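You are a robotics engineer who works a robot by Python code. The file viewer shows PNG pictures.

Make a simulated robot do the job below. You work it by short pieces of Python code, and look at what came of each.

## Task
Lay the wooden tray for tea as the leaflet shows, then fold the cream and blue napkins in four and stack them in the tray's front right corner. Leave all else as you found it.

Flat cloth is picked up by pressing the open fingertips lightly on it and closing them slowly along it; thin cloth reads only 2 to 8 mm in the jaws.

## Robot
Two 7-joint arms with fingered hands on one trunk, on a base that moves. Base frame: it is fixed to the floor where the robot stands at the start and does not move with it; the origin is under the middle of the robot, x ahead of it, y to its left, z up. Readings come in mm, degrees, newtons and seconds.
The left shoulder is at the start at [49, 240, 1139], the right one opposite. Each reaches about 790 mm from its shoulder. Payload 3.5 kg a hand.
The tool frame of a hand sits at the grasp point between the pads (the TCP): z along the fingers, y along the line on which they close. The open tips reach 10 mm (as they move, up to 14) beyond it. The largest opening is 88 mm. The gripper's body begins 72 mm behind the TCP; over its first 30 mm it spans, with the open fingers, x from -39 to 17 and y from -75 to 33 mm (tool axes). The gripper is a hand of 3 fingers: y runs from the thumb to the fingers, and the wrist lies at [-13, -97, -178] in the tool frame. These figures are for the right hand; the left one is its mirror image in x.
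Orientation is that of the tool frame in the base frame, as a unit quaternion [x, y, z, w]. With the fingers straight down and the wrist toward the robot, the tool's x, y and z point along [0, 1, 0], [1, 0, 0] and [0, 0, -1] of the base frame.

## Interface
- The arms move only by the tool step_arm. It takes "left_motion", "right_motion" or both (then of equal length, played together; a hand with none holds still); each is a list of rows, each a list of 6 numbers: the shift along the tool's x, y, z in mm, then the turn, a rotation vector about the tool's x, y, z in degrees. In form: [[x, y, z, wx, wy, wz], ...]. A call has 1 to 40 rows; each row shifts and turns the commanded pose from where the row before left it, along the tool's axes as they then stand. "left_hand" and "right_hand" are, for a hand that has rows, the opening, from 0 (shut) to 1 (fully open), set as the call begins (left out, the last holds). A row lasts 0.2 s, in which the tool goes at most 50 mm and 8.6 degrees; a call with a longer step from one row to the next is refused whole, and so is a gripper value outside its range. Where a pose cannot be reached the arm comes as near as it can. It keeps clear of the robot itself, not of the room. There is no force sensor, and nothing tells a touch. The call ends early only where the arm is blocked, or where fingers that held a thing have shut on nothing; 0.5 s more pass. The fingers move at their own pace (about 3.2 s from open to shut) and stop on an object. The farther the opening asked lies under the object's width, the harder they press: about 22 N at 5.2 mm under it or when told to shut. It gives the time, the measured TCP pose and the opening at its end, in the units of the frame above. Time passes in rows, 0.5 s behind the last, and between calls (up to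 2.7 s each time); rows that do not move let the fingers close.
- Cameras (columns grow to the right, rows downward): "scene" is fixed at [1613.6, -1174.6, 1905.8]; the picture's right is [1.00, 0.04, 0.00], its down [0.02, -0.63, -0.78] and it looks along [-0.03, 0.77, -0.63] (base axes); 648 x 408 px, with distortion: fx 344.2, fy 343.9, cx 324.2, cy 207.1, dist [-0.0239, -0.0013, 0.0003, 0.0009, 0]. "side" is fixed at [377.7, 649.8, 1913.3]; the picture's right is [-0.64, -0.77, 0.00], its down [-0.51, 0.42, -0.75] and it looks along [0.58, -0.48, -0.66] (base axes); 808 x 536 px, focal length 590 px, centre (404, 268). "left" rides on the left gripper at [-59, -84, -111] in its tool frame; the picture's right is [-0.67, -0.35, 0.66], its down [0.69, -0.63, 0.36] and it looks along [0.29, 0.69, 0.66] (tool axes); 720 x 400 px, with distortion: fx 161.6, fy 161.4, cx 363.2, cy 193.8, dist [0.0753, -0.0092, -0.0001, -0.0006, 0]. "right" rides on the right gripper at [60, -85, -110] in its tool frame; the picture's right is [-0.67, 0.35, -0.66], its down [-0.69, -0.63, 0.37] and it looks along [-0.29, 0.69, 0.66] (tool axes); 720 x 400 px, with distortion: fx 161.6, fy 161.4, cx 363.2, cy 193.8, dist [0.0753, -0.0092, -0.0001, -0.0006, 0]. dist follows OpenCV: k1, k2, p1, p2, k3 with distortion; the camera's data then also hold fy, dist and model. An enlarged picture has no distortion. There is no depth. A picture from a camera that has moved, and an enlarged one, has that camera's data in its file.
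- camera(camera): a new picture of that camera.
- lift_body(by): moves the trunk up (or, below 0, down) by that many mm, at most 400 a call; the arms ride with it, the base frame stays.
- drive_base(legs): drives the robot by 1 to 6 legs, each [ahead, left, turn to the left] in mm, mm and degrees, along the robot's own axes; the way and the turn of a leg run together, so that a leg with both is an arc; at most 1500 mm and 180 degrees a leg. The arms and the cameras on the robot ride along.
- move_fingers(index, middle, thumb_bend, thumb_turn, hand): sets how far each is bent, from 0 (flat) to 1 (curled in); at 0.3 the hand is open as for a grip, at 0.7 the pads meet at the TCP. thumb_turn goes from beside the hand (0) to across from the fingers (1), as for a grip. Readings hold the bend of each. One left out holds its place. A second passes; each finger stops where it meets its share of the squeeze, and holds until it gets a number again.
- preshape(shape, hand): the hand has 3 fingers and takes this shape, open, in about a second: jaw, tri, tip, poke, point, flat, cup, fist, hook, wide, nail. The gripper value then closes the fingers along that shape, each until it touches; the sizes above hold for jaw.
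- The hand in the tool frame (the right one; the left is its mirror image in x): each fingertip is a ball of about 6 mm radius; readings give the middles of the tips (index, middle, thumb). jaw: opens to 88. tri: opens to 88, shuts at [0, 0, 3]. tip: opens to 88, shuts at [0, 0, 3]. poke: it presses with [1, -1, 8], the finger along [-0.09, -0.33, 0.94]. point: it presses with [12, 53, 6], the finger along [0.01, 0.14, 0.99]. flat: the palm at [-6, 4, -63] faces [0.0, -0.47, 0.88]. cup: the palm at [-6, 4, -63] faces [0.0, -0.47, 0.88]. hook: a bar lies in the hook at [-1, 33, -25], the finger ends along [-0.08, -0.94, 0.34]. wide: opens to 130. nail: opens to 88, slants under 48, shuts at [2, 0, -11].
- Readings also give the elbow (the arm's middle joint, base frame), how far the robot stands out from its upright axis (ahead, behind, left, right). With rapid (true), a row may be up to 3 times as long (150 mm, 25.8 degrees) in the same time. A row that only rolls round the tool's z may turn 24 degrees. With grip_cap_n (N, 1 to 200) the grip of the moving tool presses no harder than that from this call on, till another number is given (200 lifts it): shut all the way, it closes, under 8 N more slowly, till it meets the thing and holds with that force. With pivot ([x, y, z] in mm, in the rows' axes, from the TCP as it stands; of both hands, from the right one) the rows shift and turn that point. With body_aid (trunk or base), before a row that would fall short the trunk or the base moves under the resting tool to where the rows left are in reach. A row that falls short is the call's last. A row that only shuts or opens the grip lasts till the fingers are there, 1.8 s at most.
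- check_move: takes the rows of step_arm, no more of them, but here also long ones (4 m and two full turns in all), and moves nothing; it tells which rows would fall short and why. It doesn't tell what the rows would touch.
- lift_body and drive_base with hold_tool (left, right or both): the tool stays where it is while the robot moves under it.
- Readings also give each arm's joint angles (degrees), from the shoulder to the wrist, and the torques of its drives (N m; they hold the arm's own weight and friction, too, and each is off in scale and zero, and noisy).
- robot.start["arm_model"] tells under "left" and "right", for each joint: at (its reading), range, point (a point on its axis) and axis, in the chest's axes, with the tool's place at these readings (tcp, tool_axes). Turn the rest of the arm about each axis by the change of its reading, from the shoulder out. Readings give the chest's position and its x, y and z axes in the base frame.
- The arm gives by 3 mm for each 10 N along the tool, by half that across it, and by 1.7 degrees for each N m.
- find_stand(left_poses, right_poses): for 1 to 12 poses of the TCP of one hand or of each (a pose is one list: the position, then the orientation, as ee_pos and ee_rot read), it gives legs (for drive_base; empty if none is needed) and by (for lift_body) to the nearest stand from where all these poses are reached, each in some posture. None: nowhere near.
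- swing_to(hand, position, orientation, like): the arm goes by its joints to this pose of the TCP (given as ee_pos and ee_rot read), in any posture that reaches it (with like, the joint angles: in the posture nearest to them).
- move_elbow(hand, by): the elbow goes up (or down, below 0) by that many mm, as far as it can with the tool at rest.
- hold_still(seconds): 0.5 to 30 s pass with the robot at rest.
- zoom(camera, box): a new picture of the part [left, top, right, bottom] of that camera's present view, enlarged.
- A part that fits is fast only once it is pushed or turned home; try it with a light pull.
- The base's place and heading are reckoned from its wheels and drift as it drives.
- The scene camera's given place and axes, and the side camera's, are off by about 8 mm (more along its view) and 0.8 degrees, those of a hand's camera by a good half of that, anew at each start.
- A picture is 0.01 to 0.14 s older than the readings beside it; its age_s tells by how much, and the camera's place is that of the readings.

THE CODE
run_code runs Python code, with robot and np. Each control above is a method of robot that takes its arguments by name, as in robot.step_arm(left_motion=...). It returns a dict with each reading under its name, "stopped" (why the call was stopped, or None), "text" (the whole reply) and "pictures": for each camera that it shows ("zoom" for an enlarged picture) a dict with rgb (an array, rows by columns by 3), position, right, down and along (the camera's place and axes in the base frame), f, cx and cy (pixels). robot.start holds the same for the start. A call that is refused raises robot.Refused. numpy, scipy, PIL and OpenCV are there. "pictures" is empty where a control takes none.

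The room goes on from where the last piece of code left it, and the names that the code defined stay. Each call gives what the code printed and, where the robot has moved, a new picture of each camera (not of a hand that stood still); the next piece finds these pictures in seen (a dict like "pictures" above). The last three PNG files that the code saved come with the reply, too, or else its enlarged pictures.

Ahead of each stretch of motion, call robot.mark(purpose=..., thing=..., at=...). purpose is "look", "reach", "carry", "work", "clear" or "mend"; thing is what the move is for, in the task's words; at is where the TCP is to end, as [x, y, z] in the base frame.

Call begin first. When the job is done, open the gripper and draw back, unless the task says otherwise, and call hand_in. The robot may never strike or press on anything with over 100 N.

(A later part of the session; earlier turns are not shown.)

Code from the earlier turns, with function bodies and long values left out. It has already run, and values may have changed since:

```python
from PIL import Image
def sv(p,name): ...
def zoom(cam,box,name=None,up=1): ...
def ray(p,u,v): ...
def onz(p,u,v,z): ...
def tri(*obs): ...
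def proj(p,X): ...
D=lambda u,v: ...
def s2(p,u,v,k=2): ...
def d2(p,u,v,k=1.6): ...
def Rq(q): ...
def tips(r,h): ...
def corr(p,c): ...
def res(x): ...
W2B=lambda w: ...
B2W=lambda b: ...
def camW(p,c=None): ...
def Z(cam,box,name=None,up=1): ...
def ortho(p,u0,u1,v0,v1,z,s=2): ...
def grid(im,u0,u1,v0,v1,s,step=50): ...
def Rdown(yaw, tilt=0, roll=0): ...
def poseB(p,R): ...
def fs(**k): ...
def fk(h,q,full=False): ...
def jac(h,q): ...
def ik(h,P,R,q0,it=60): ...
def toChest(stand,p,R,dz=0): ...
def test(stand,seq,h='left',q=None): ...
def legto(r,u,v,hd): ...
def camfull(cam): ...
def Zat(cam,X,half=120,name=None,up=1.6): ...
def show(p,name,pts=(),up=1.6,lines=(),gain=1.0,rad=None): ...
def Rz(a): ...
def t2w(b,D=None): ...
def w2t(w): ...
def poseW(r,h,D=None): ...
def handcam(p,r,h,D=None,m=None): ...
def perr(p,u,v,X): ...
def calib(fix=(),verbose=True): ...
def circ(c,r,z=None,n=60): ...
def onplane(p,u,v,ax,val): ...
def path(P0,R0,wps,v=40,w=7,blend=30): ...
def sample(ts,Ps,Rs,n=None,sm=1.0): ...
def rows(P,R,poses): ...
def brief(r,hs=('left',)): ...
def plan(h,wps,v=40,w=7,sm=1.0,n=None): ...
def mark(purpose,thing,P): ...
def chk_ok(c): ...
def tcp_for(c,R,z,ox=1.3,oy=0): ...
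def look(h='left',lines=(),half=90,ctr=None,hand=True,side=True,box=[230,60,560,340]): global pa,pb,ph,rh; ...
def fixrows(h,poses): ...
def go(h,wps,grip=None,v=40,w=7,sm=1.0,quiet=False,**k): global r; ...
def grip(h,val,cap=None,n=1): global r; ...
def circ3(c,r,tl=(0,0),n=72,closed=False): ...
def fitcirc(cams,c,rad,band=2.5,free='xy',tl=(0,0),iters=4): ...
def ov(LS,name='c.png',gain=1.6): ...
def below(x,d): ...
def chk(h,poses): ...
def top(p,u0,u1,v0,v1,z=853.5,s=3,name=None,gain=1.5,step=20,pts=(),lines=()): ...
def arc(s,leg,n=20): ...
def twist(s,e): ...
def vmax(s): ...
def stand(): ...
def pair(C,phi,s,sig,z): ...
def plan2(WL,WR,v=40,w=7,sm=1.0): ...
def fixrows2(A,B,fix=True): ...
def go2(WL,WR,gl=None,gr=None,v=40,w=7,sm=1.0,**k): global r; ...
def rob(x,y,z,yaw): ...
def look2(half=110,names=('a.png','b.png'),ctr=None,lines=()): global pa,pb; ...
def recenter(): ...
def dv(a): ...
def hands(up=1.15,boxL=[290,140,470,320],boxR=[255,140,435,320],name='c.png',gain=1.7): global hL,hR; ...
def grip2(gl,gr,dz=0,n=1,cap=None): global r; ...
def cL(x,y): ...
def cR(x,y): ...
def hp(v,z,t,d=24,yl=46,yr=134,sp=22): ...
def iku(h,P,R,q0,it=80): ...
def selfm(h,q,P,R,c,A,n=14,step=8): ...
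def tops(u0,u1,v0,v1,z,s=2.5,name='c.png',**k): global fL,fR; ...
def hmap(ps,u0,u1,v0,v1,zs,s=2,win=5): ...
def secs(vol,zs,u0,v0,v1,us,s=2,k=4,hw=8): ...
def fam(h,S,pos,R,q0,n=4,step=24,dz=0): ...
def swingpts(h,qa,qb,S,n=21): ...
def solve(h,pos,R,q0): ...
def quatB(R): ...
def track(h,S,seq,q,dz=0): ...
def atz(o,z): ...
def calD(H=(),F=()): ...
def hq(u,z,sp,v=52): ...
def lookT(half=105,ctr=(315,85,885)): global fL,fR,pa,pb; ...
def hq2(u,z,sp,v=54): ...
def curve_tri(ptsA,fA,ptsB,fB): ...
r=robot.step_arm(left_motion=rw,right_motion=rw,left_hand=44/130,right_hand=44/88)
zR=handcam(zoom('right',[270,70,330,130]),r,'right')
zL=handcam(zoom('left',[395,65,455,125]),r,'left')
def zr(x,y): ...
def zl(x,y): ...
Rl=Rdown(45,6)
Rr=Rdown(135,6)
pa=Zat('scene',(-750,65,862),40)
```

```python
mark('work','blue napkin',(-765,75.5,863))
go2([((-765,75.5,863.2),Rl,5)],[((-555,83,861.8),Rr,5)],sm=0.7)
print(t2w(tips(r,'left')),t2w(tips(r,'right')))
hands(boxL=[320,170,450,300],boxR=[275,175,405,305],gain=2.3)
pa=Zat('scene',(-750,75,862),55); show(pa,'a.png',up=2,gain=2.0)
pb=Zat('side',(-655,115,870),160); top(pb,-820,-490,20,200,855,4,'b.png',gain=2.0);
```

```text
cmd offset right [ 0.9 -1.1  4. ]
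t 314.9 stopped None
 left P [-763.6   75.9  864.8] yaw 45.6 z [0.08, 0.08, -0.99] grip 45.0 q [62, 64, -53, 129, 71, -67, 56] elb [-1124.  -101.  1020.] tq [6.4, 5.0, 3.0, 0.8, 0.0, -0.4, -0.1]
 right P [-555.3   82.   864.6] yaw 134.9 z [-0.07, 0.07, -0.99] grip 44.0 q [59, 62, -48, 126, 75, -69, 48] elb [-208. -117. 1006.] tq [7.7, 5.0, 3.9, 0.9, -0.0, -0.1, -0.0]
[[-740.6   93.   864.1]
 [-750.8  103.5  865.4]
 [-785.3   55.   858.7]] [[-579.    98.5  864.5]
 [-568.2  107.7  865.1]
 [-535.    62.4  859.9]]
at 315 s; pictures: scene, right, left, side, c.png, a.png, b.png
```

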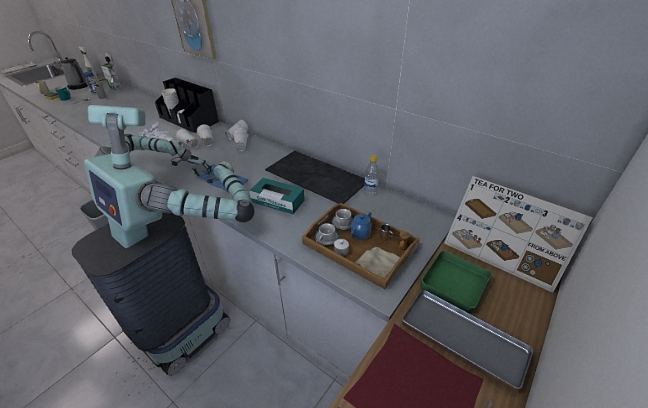

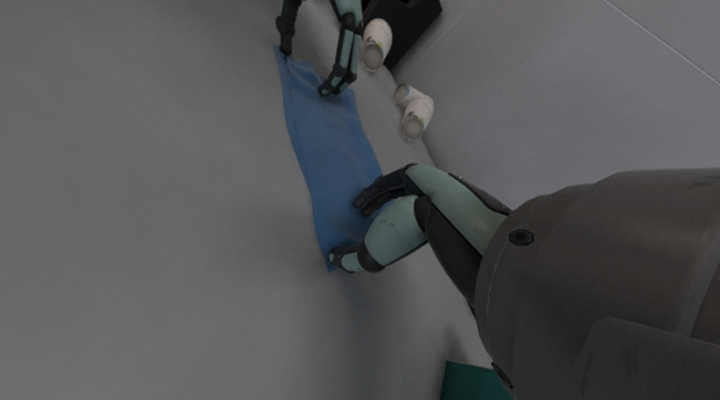

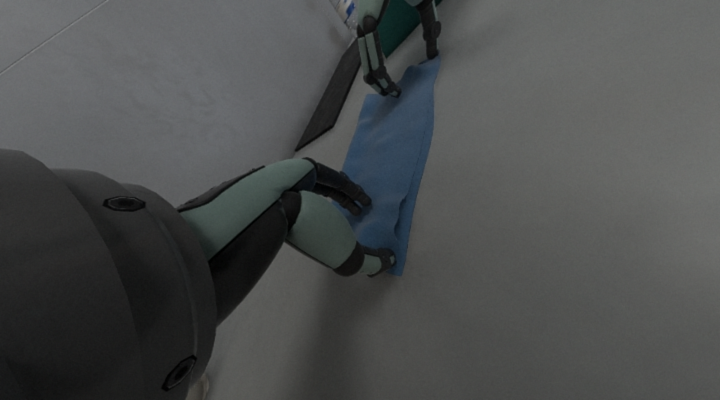

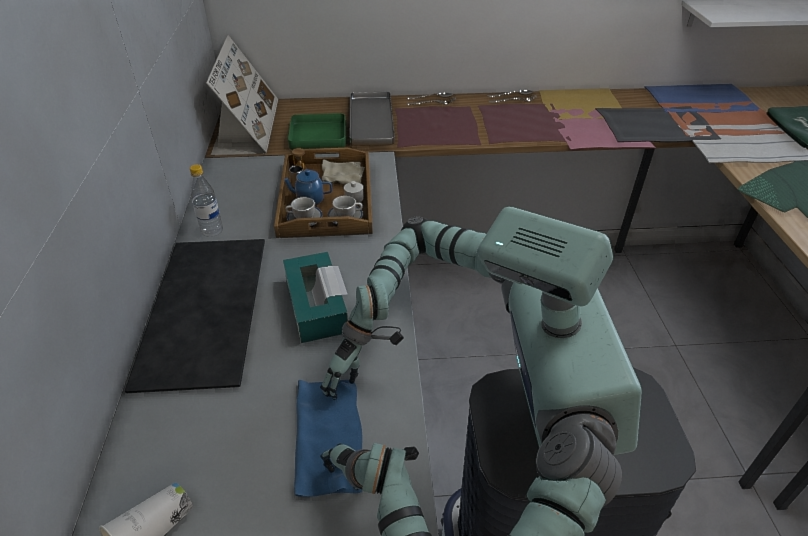

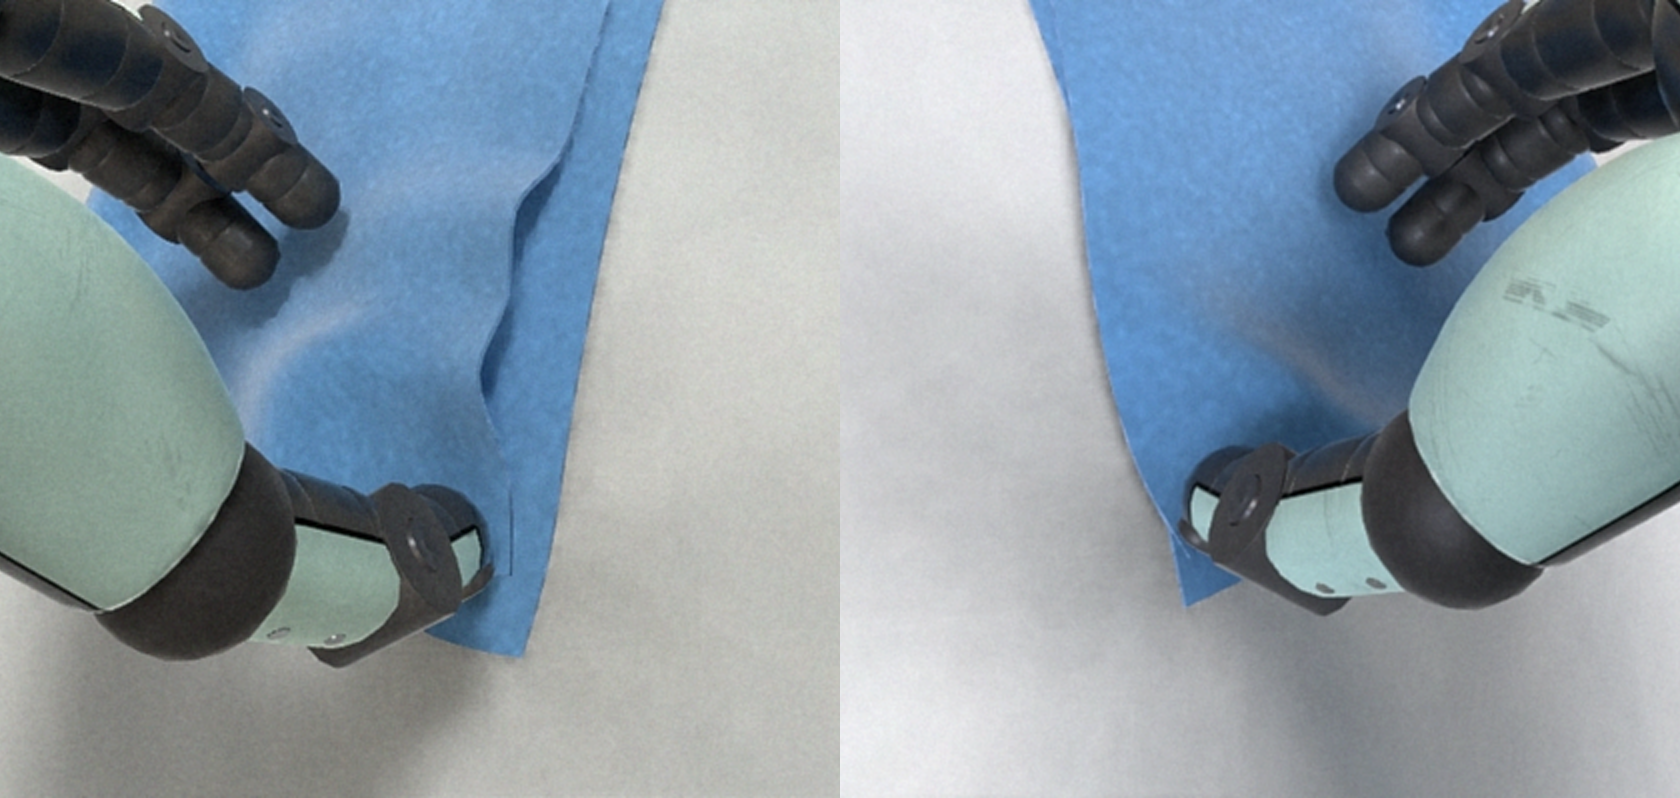

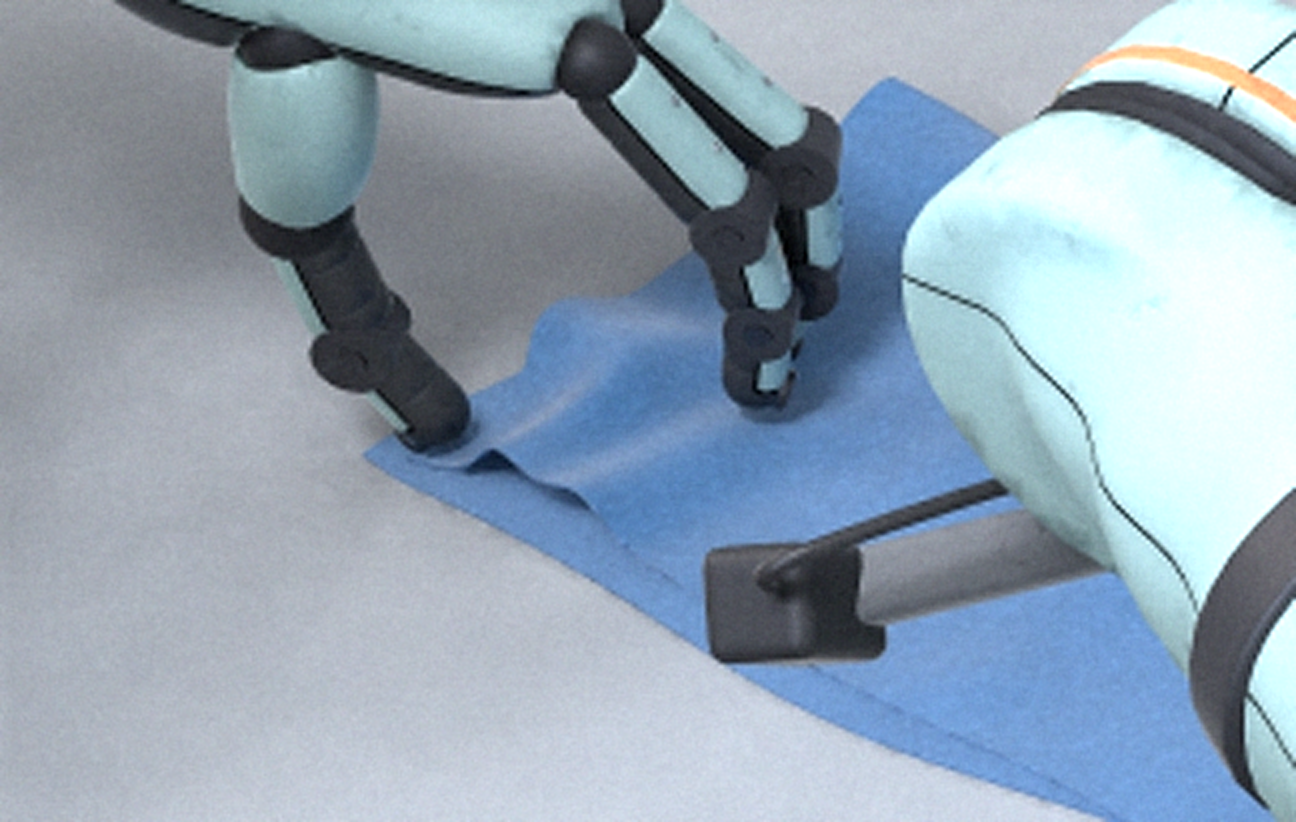

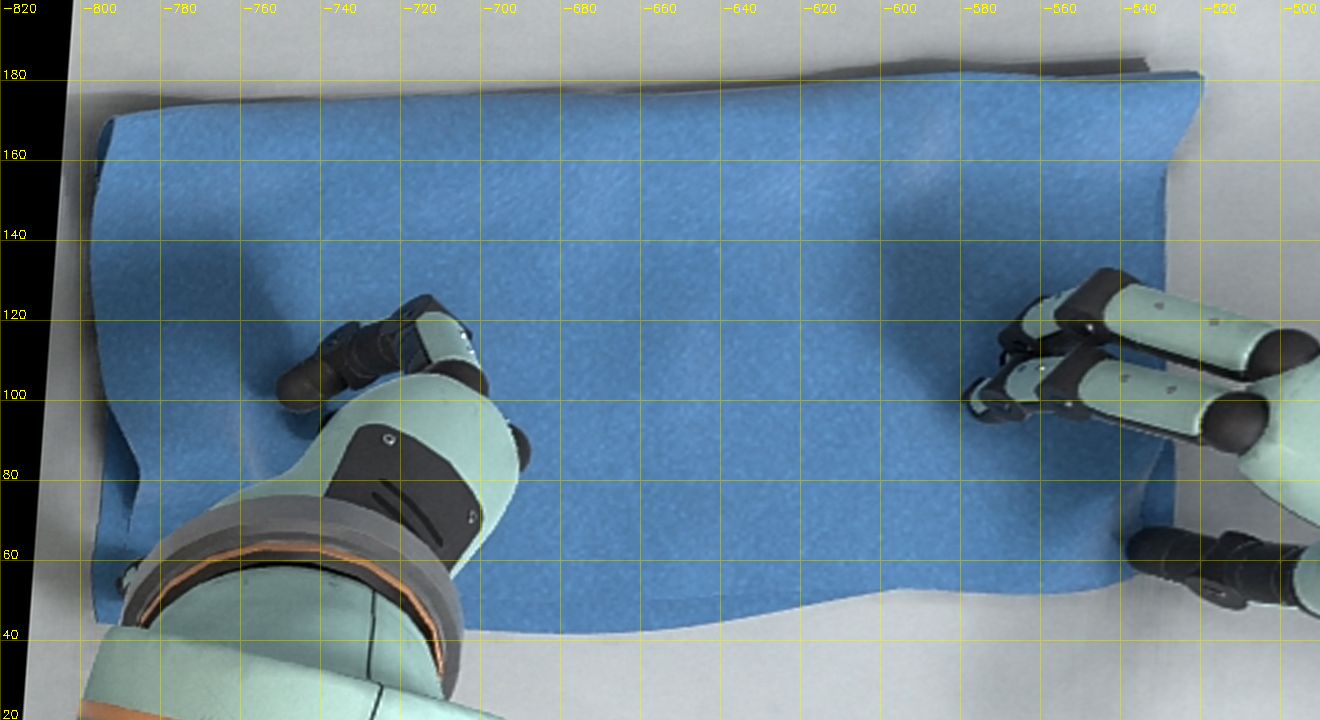

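```python
Rl=Rdown(2.4,-0.5); Rr=Rdown(182.4,1.0)
PL=np.array([-655.3,73.5,861.0]); PR=np.array([-657.0,154,861.2])
mark('reach','blue napkin',PL)
go2([((-763,76,882),Rdown(45,6),10),((-700,72,905),Rdown(12,1),30),(PL+[-2,0,18],Rl,20),(PL,Rl,6)],
    [((-556,84,882),Rdown(135,6),10),((-610,145,908),Rdown(172,2),30),(PR+[2,0,20],Rr,20),(PR,Rr,6)])
print(t2w(tips(r,'left')),t2w(tips(r,'right')))
pb=Zat('side',(-655,115,870),160); top(pb,-820,-490,20,200,855,4,'b.png',gain=2.0)
hands(boxL=[270,130,470,330],boxR=[235,110,435,310],gain=2.1)
```

```text
t 318.7 stopped None
 left P [-654.7   73.3  862.3] yaw 2.2 z [-0.01, 0.0, -1.0] grip 44.0 q [77, 43, -60, 104, 105, -72, 5] elb [-1018.   -25.  1018.] tq [9.6, 3.3, 3.9, 1.1, 0.0, -0.2, -0.0]
 right P [-656.4  153.7  862.4] yaw -177.8 z [-0.03, -0.0, -1.0] grip 44.0 q [77, 35, -52, 80, 118, -82, -18] elb [-344.  -26. 1007.] tq [12.3, 3.4, 5.4, 2.4, 0.3, 0.4, -0.0]
[[-627.    69.8  859.5]
 [-628.2   83.5  858.9]
 [-683.6   72.   859.7]] [[-684.5  147.5  860.2]
 [-684.   161.6  860.8]
 [-628.8  154.5  858.7]]
at 319 s; pictures: scene, right, left, side, b.png, c.png
```

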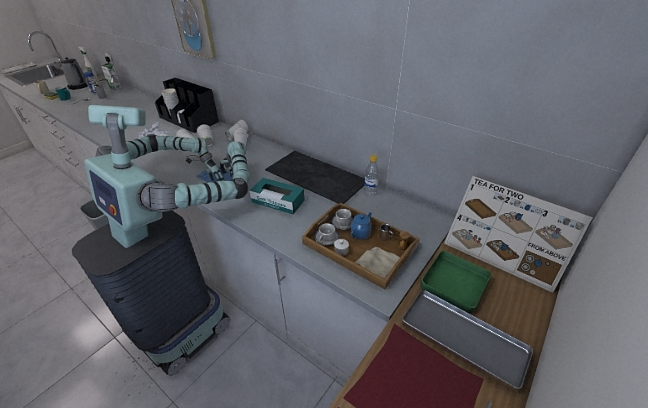

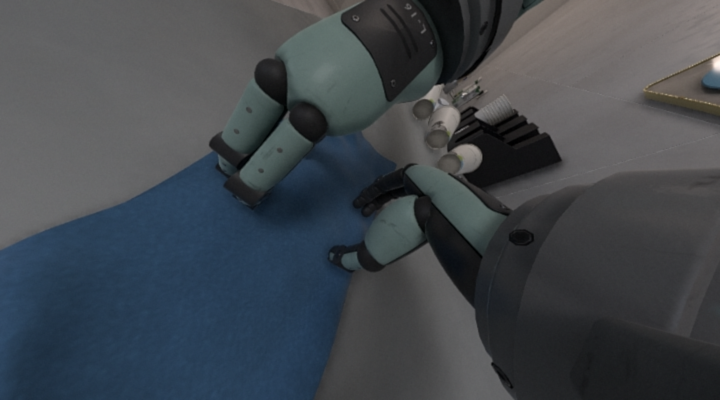

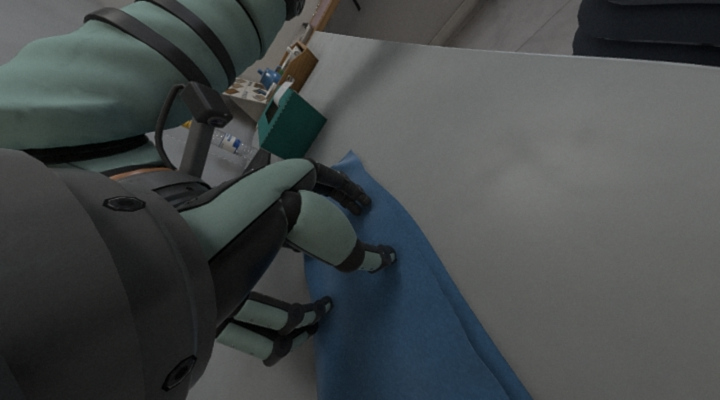

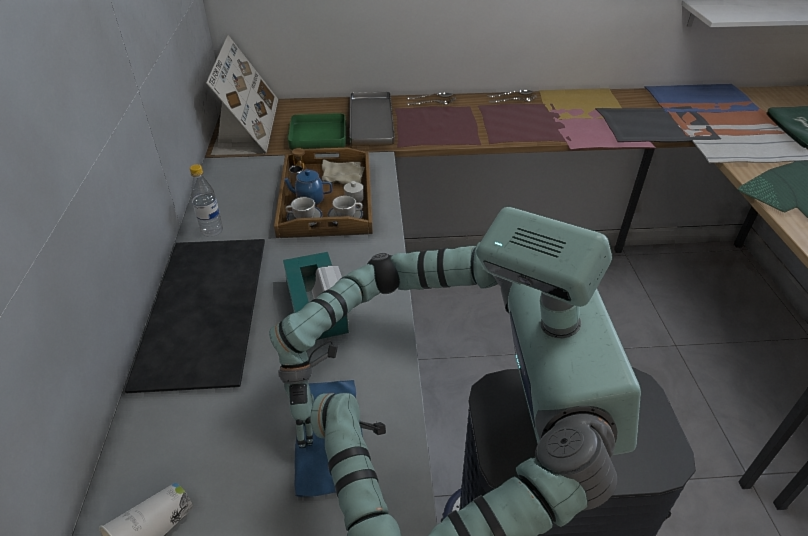

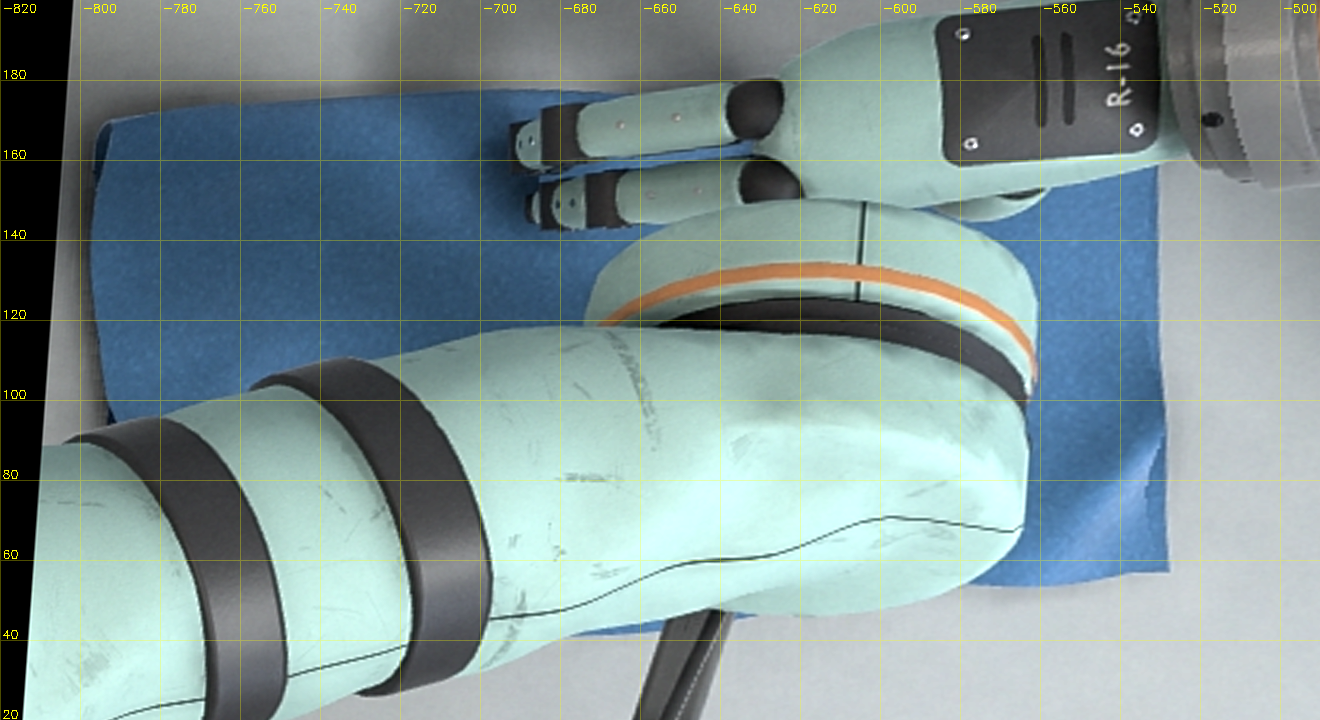

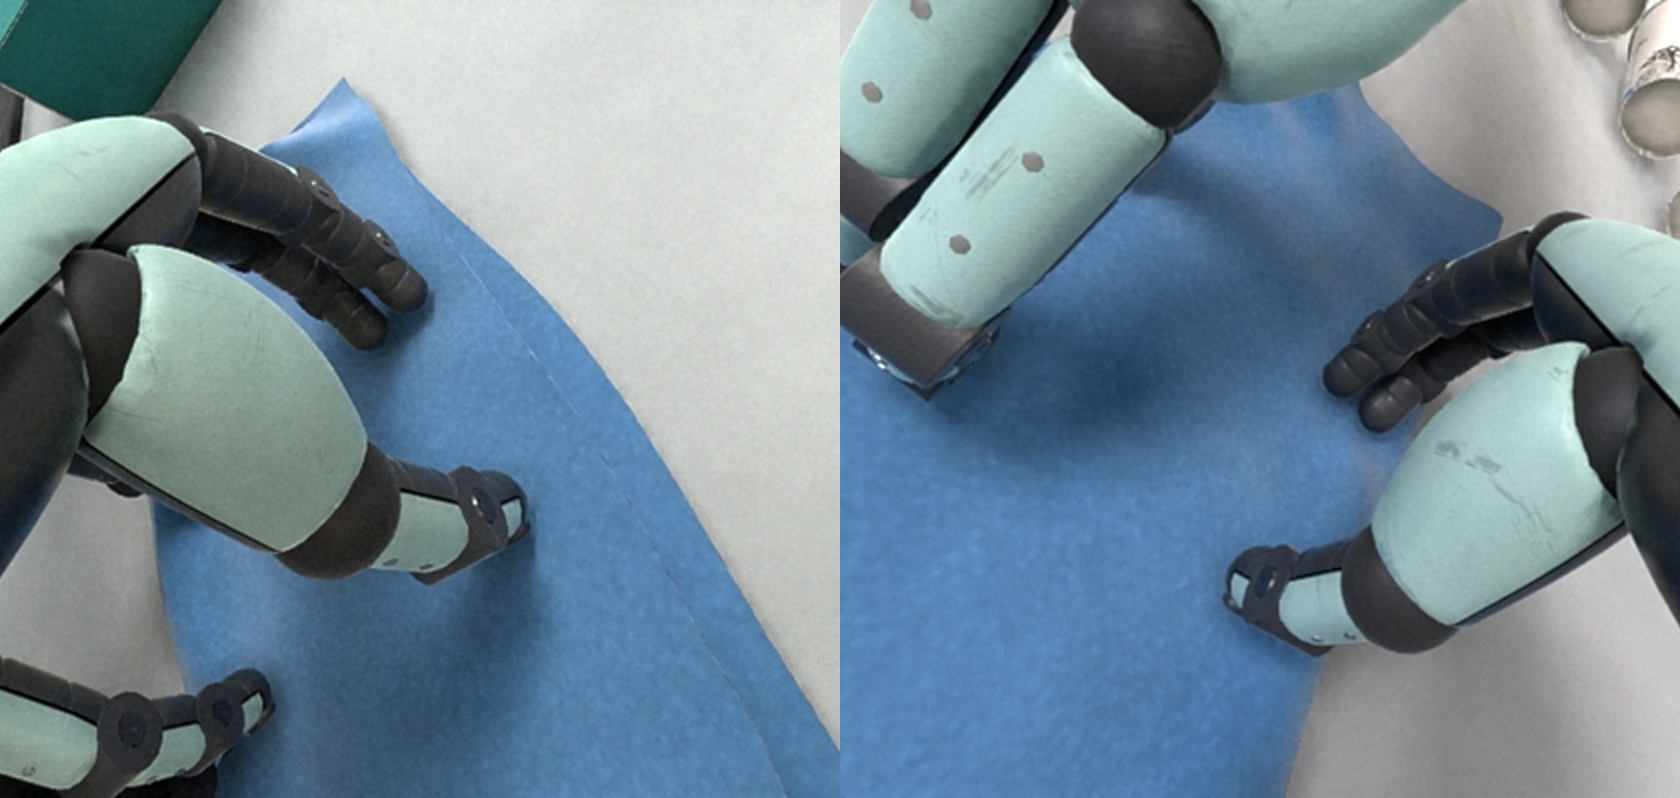

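```python
import inspect
brief(r,['left','right'])
```

```text
t 318.7 stopped None
 left P [-654.7   73.3  862.3] yaw 2.2 z [-0.01, 0.0, -1.0] grip 44.0 q [77, 43, -60, 104, 105, -72, 5] elb [-1018.   -25.  1018.] tq [9.6, 3.3, 3.9, 1.1, 0.0, -0.2, -0.0]
 right P [-656.4  153.7  862.4] yaw -177.8 z [-0.03, -0.0, -1.0] grip 44.0 q [77, 35, -52, 80, 118, -82, -18] elb [-344.  -26. 1007.] tq [12.3, 3.4, 5.4, 2.4, 0.3, 0.4, -0.0]
at 319 s; pictures: none, as the robot has not moved
```

```python
look2(170)
hands(boxL=[290,120,490,320],boxR=[235,120,435,320])
print(t2w(tips(r,'left')),t2w(tips(r,'right')))
```

```text
[[-627.    69.8  859.5]
 [-628.2   83.5  858.9]
 [-683.6   72.   859.7]] [[-684.5  147.5  860.2]
 [-684.   161.6  860.8]
 [-628.8  154.5  858.7]]
at 319 s; pictures: a.png, b.png, c.png
```

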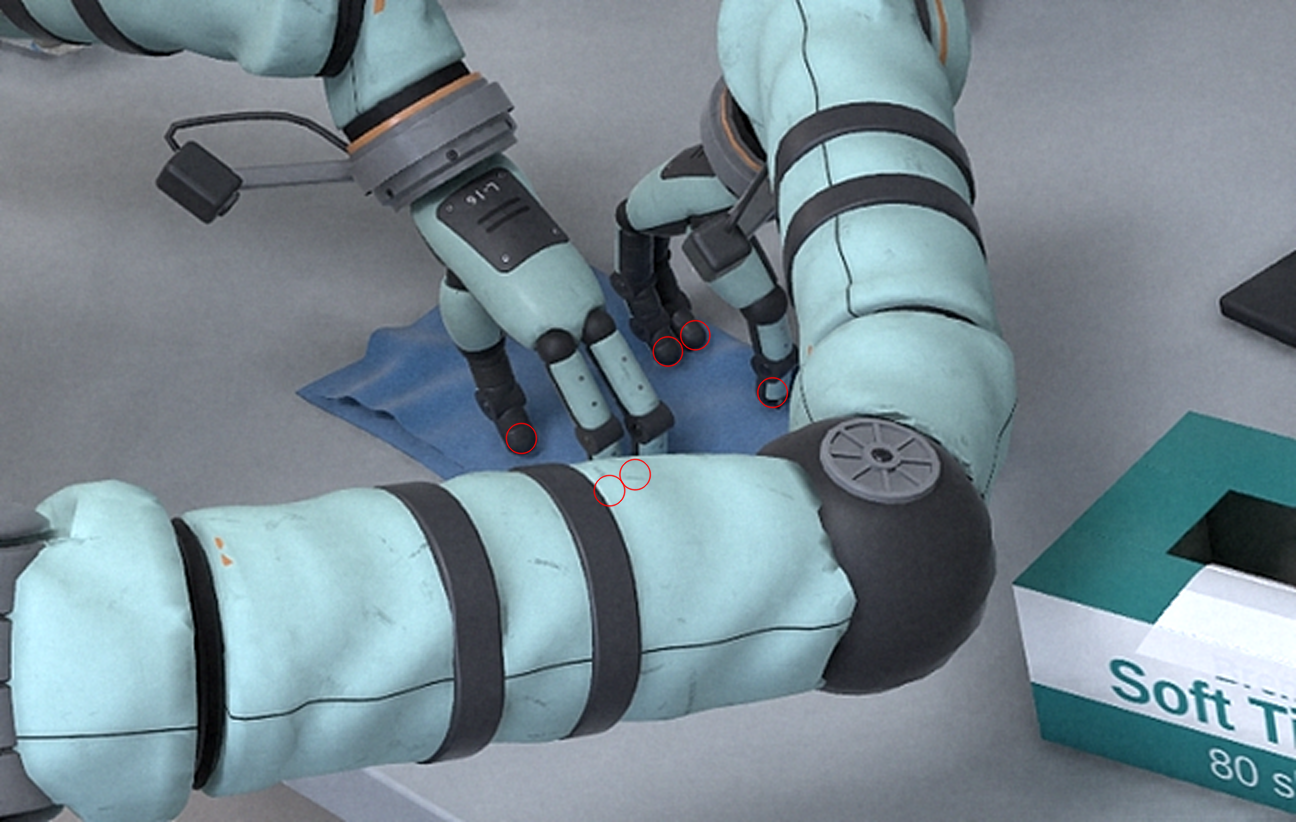

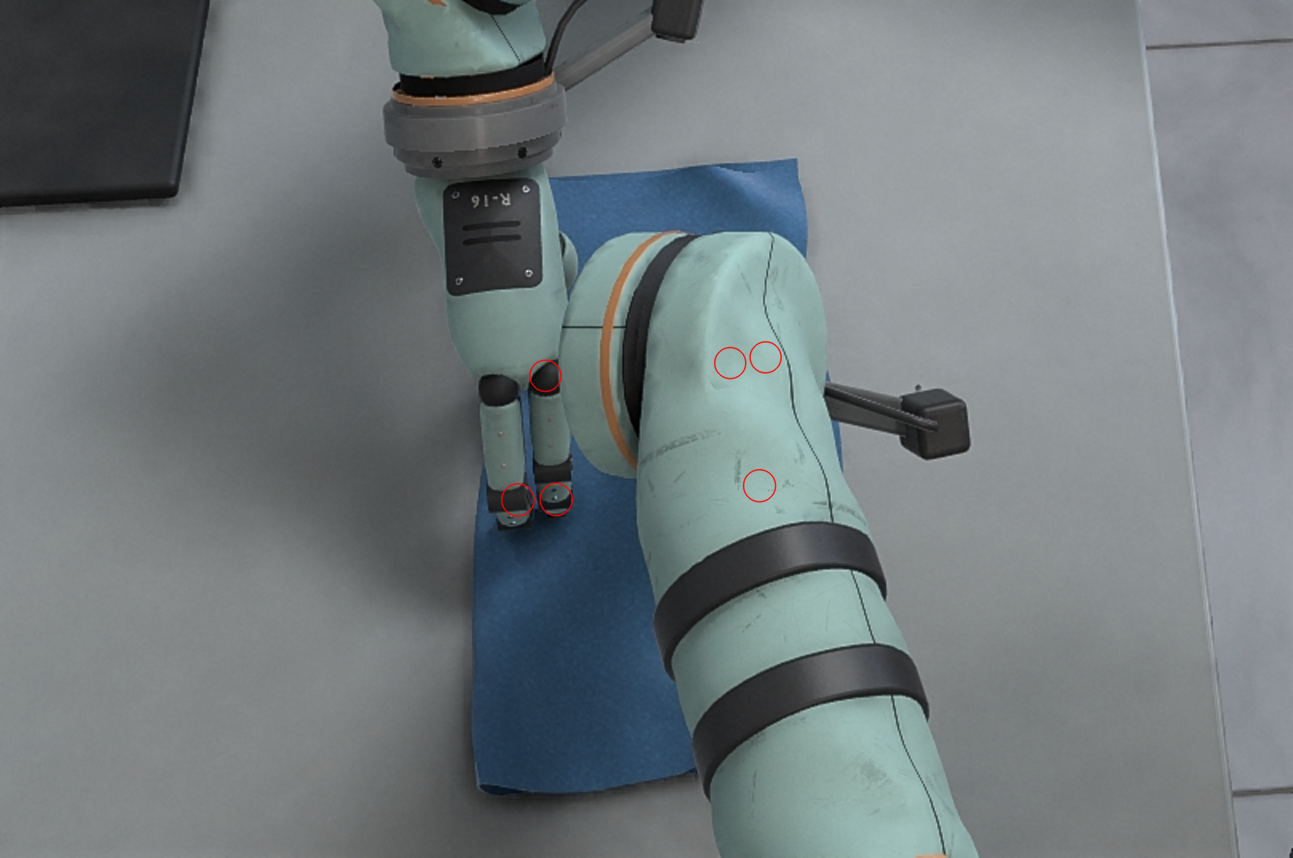

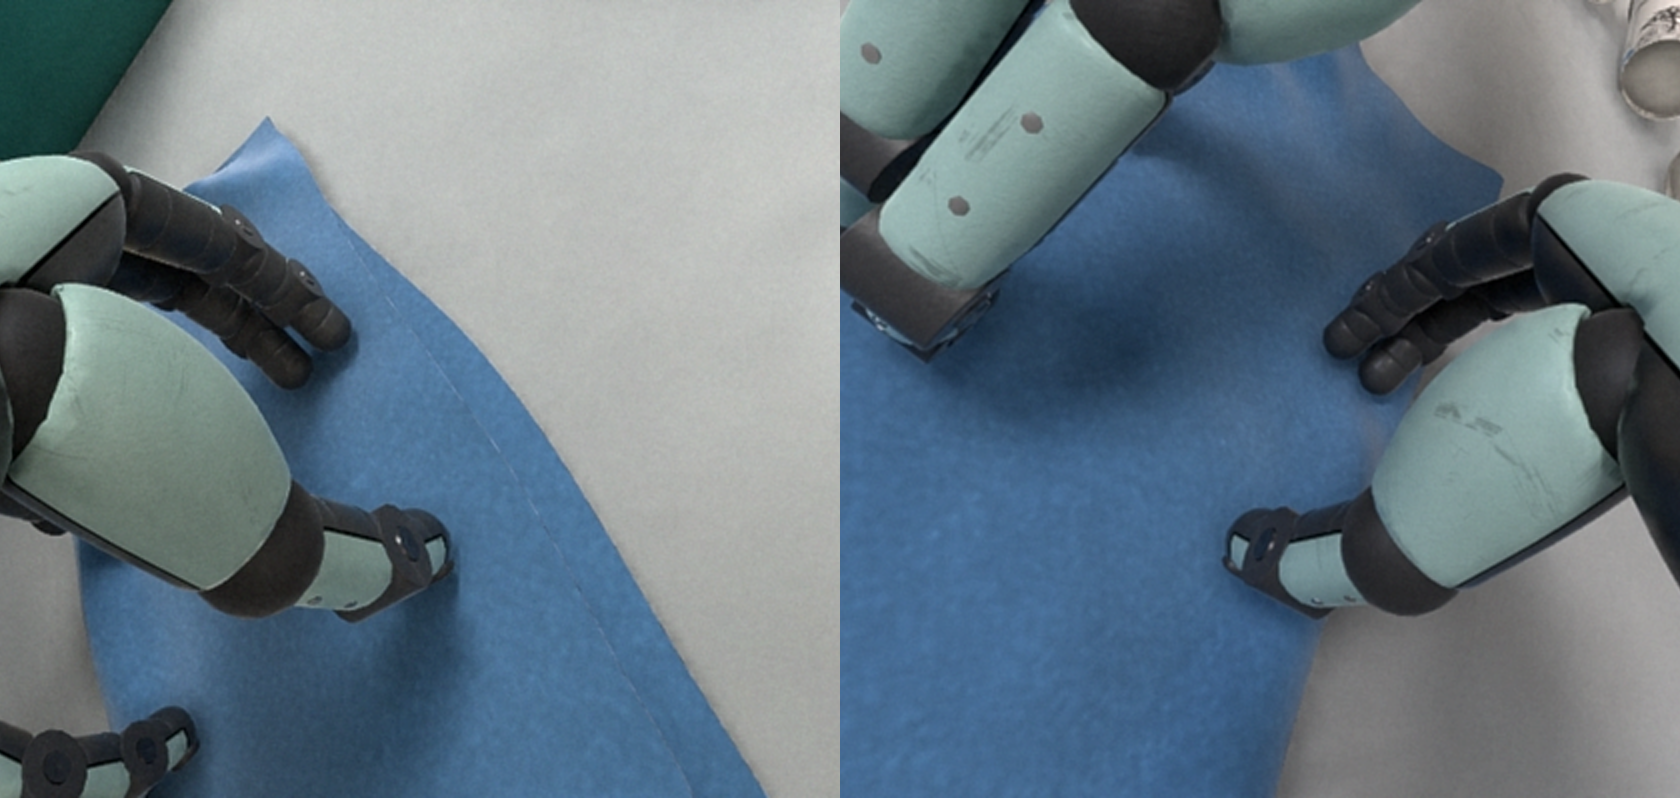

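```python
mark('work','blue napkin',(-655,73,861))
grip2(0,0,dz=1.3,n=10,cap=7)
hands(boxL=[290,120,490,320],boxR=[235,120,435,320])
```

```text
t 321.1 stopped None
 left P [-654.9   72.9  862.3] yaw 2.1 z [-0.01, 0.0, -1.0] grip 0.0 q [77, 43, -60, 104, 105, -72, 5] elb [-1017.   -25.  1018.] tq [8.5, 2.8, 2.9, 0.7, -0.1, -0.2, -0.1]
 right P [-657.1  153.3  863. ] yaw -177.4 z [-0.02, 0.0, -1.0] grip 0.0 q [78, 35, -52, 79, 118, -82, -19] elb [-346.  -25. 1007.] tq [10.8, 3.4, 4.0, 1.3, -0.2, 0.0, -0.0]
[[-4.8, 2.8, 2.9], [9.7, 2.3, 2.4], [1.2, -9.7, 3.4]] [[5.6, 1.0, 2.6], [-10.6, 2.8, 3.9], [0.3, -12.0, 2.6]]
at 321 s; pictures: scene, right, left, side, c.png
```

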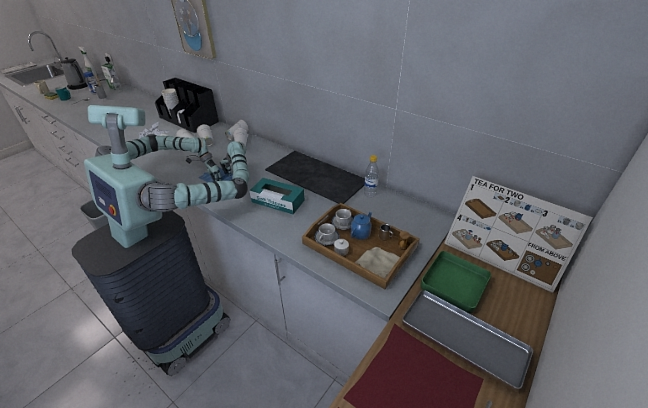

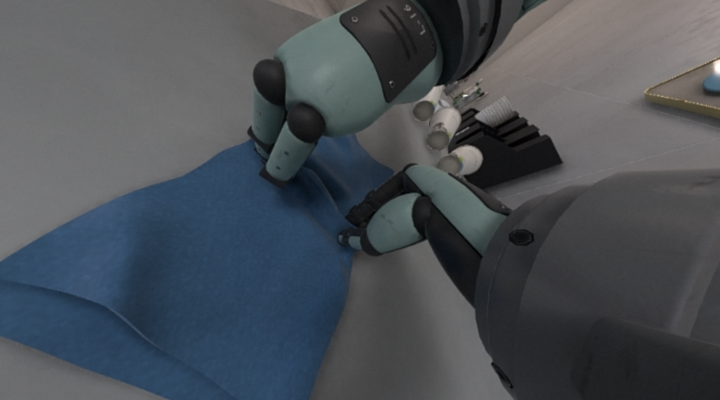

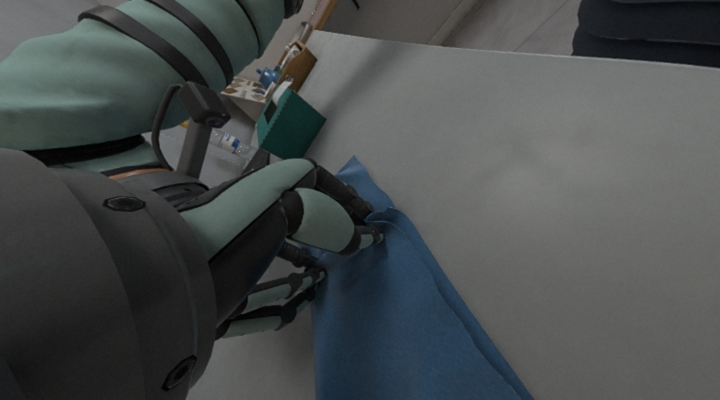

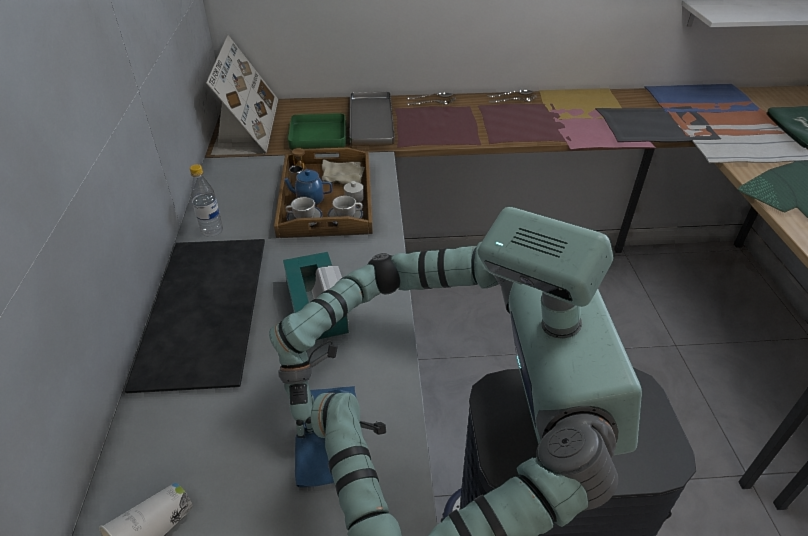

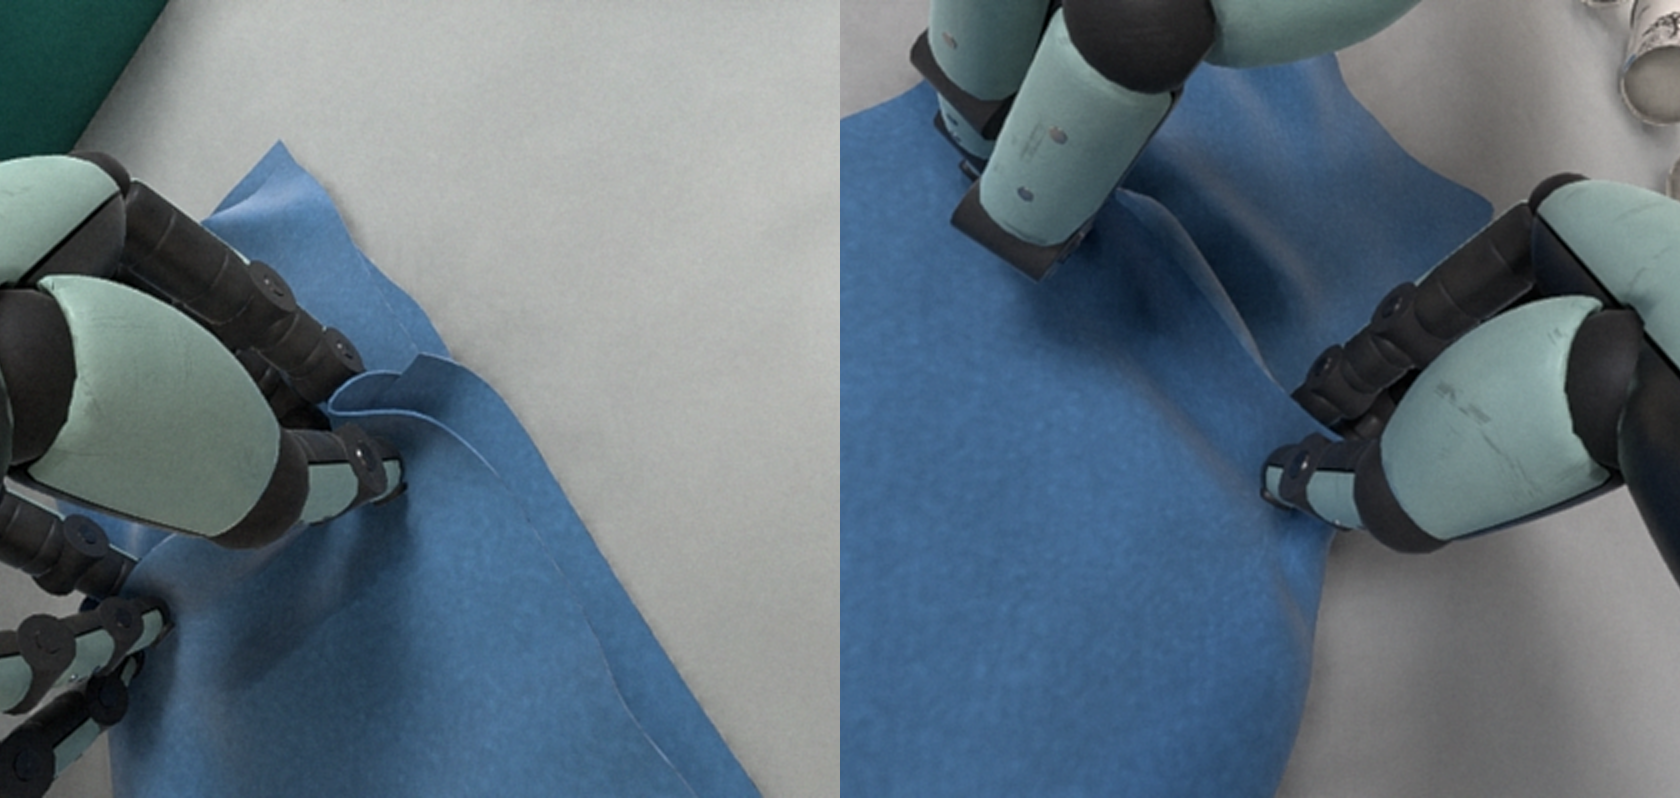

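```python
mark('work','blue napkin',(-655,73,902))
go2([((-654.9,73,902),Rl,9)],[((-656.6,153.5,902),Rr,9)])
hands(boxL=[290,120,490,320],boxR=[235,120,435,320])
look2(170)
```

```text
t 323.0 stopped None
 left P [-653.9   73.5  902.2] yaw 2.6 z [-0.01, -0.01, -1.0] grip 0.0 q [81, 45, -58, 105, 110, -74, 8] elb [-1018.   -19.  1044.] tq [11.0, 3.2, 5.4, 0.9, 0.1, 0.2, 0.0]
 right P [-656.5  153.5  902.7] yaw -177.9 z [-0.02, 0.0, -1.0] grip 0.0 q [82, 37, -52, 81, 122, -85, -14] elb [-342.  -20. 1031.] tq [13.3, 3.8, 5.8, 2.1, 0.4, 0.3, 0.0]
at 323 s; pictures: scene, right, left, side, c.png, a.png, b.png
```

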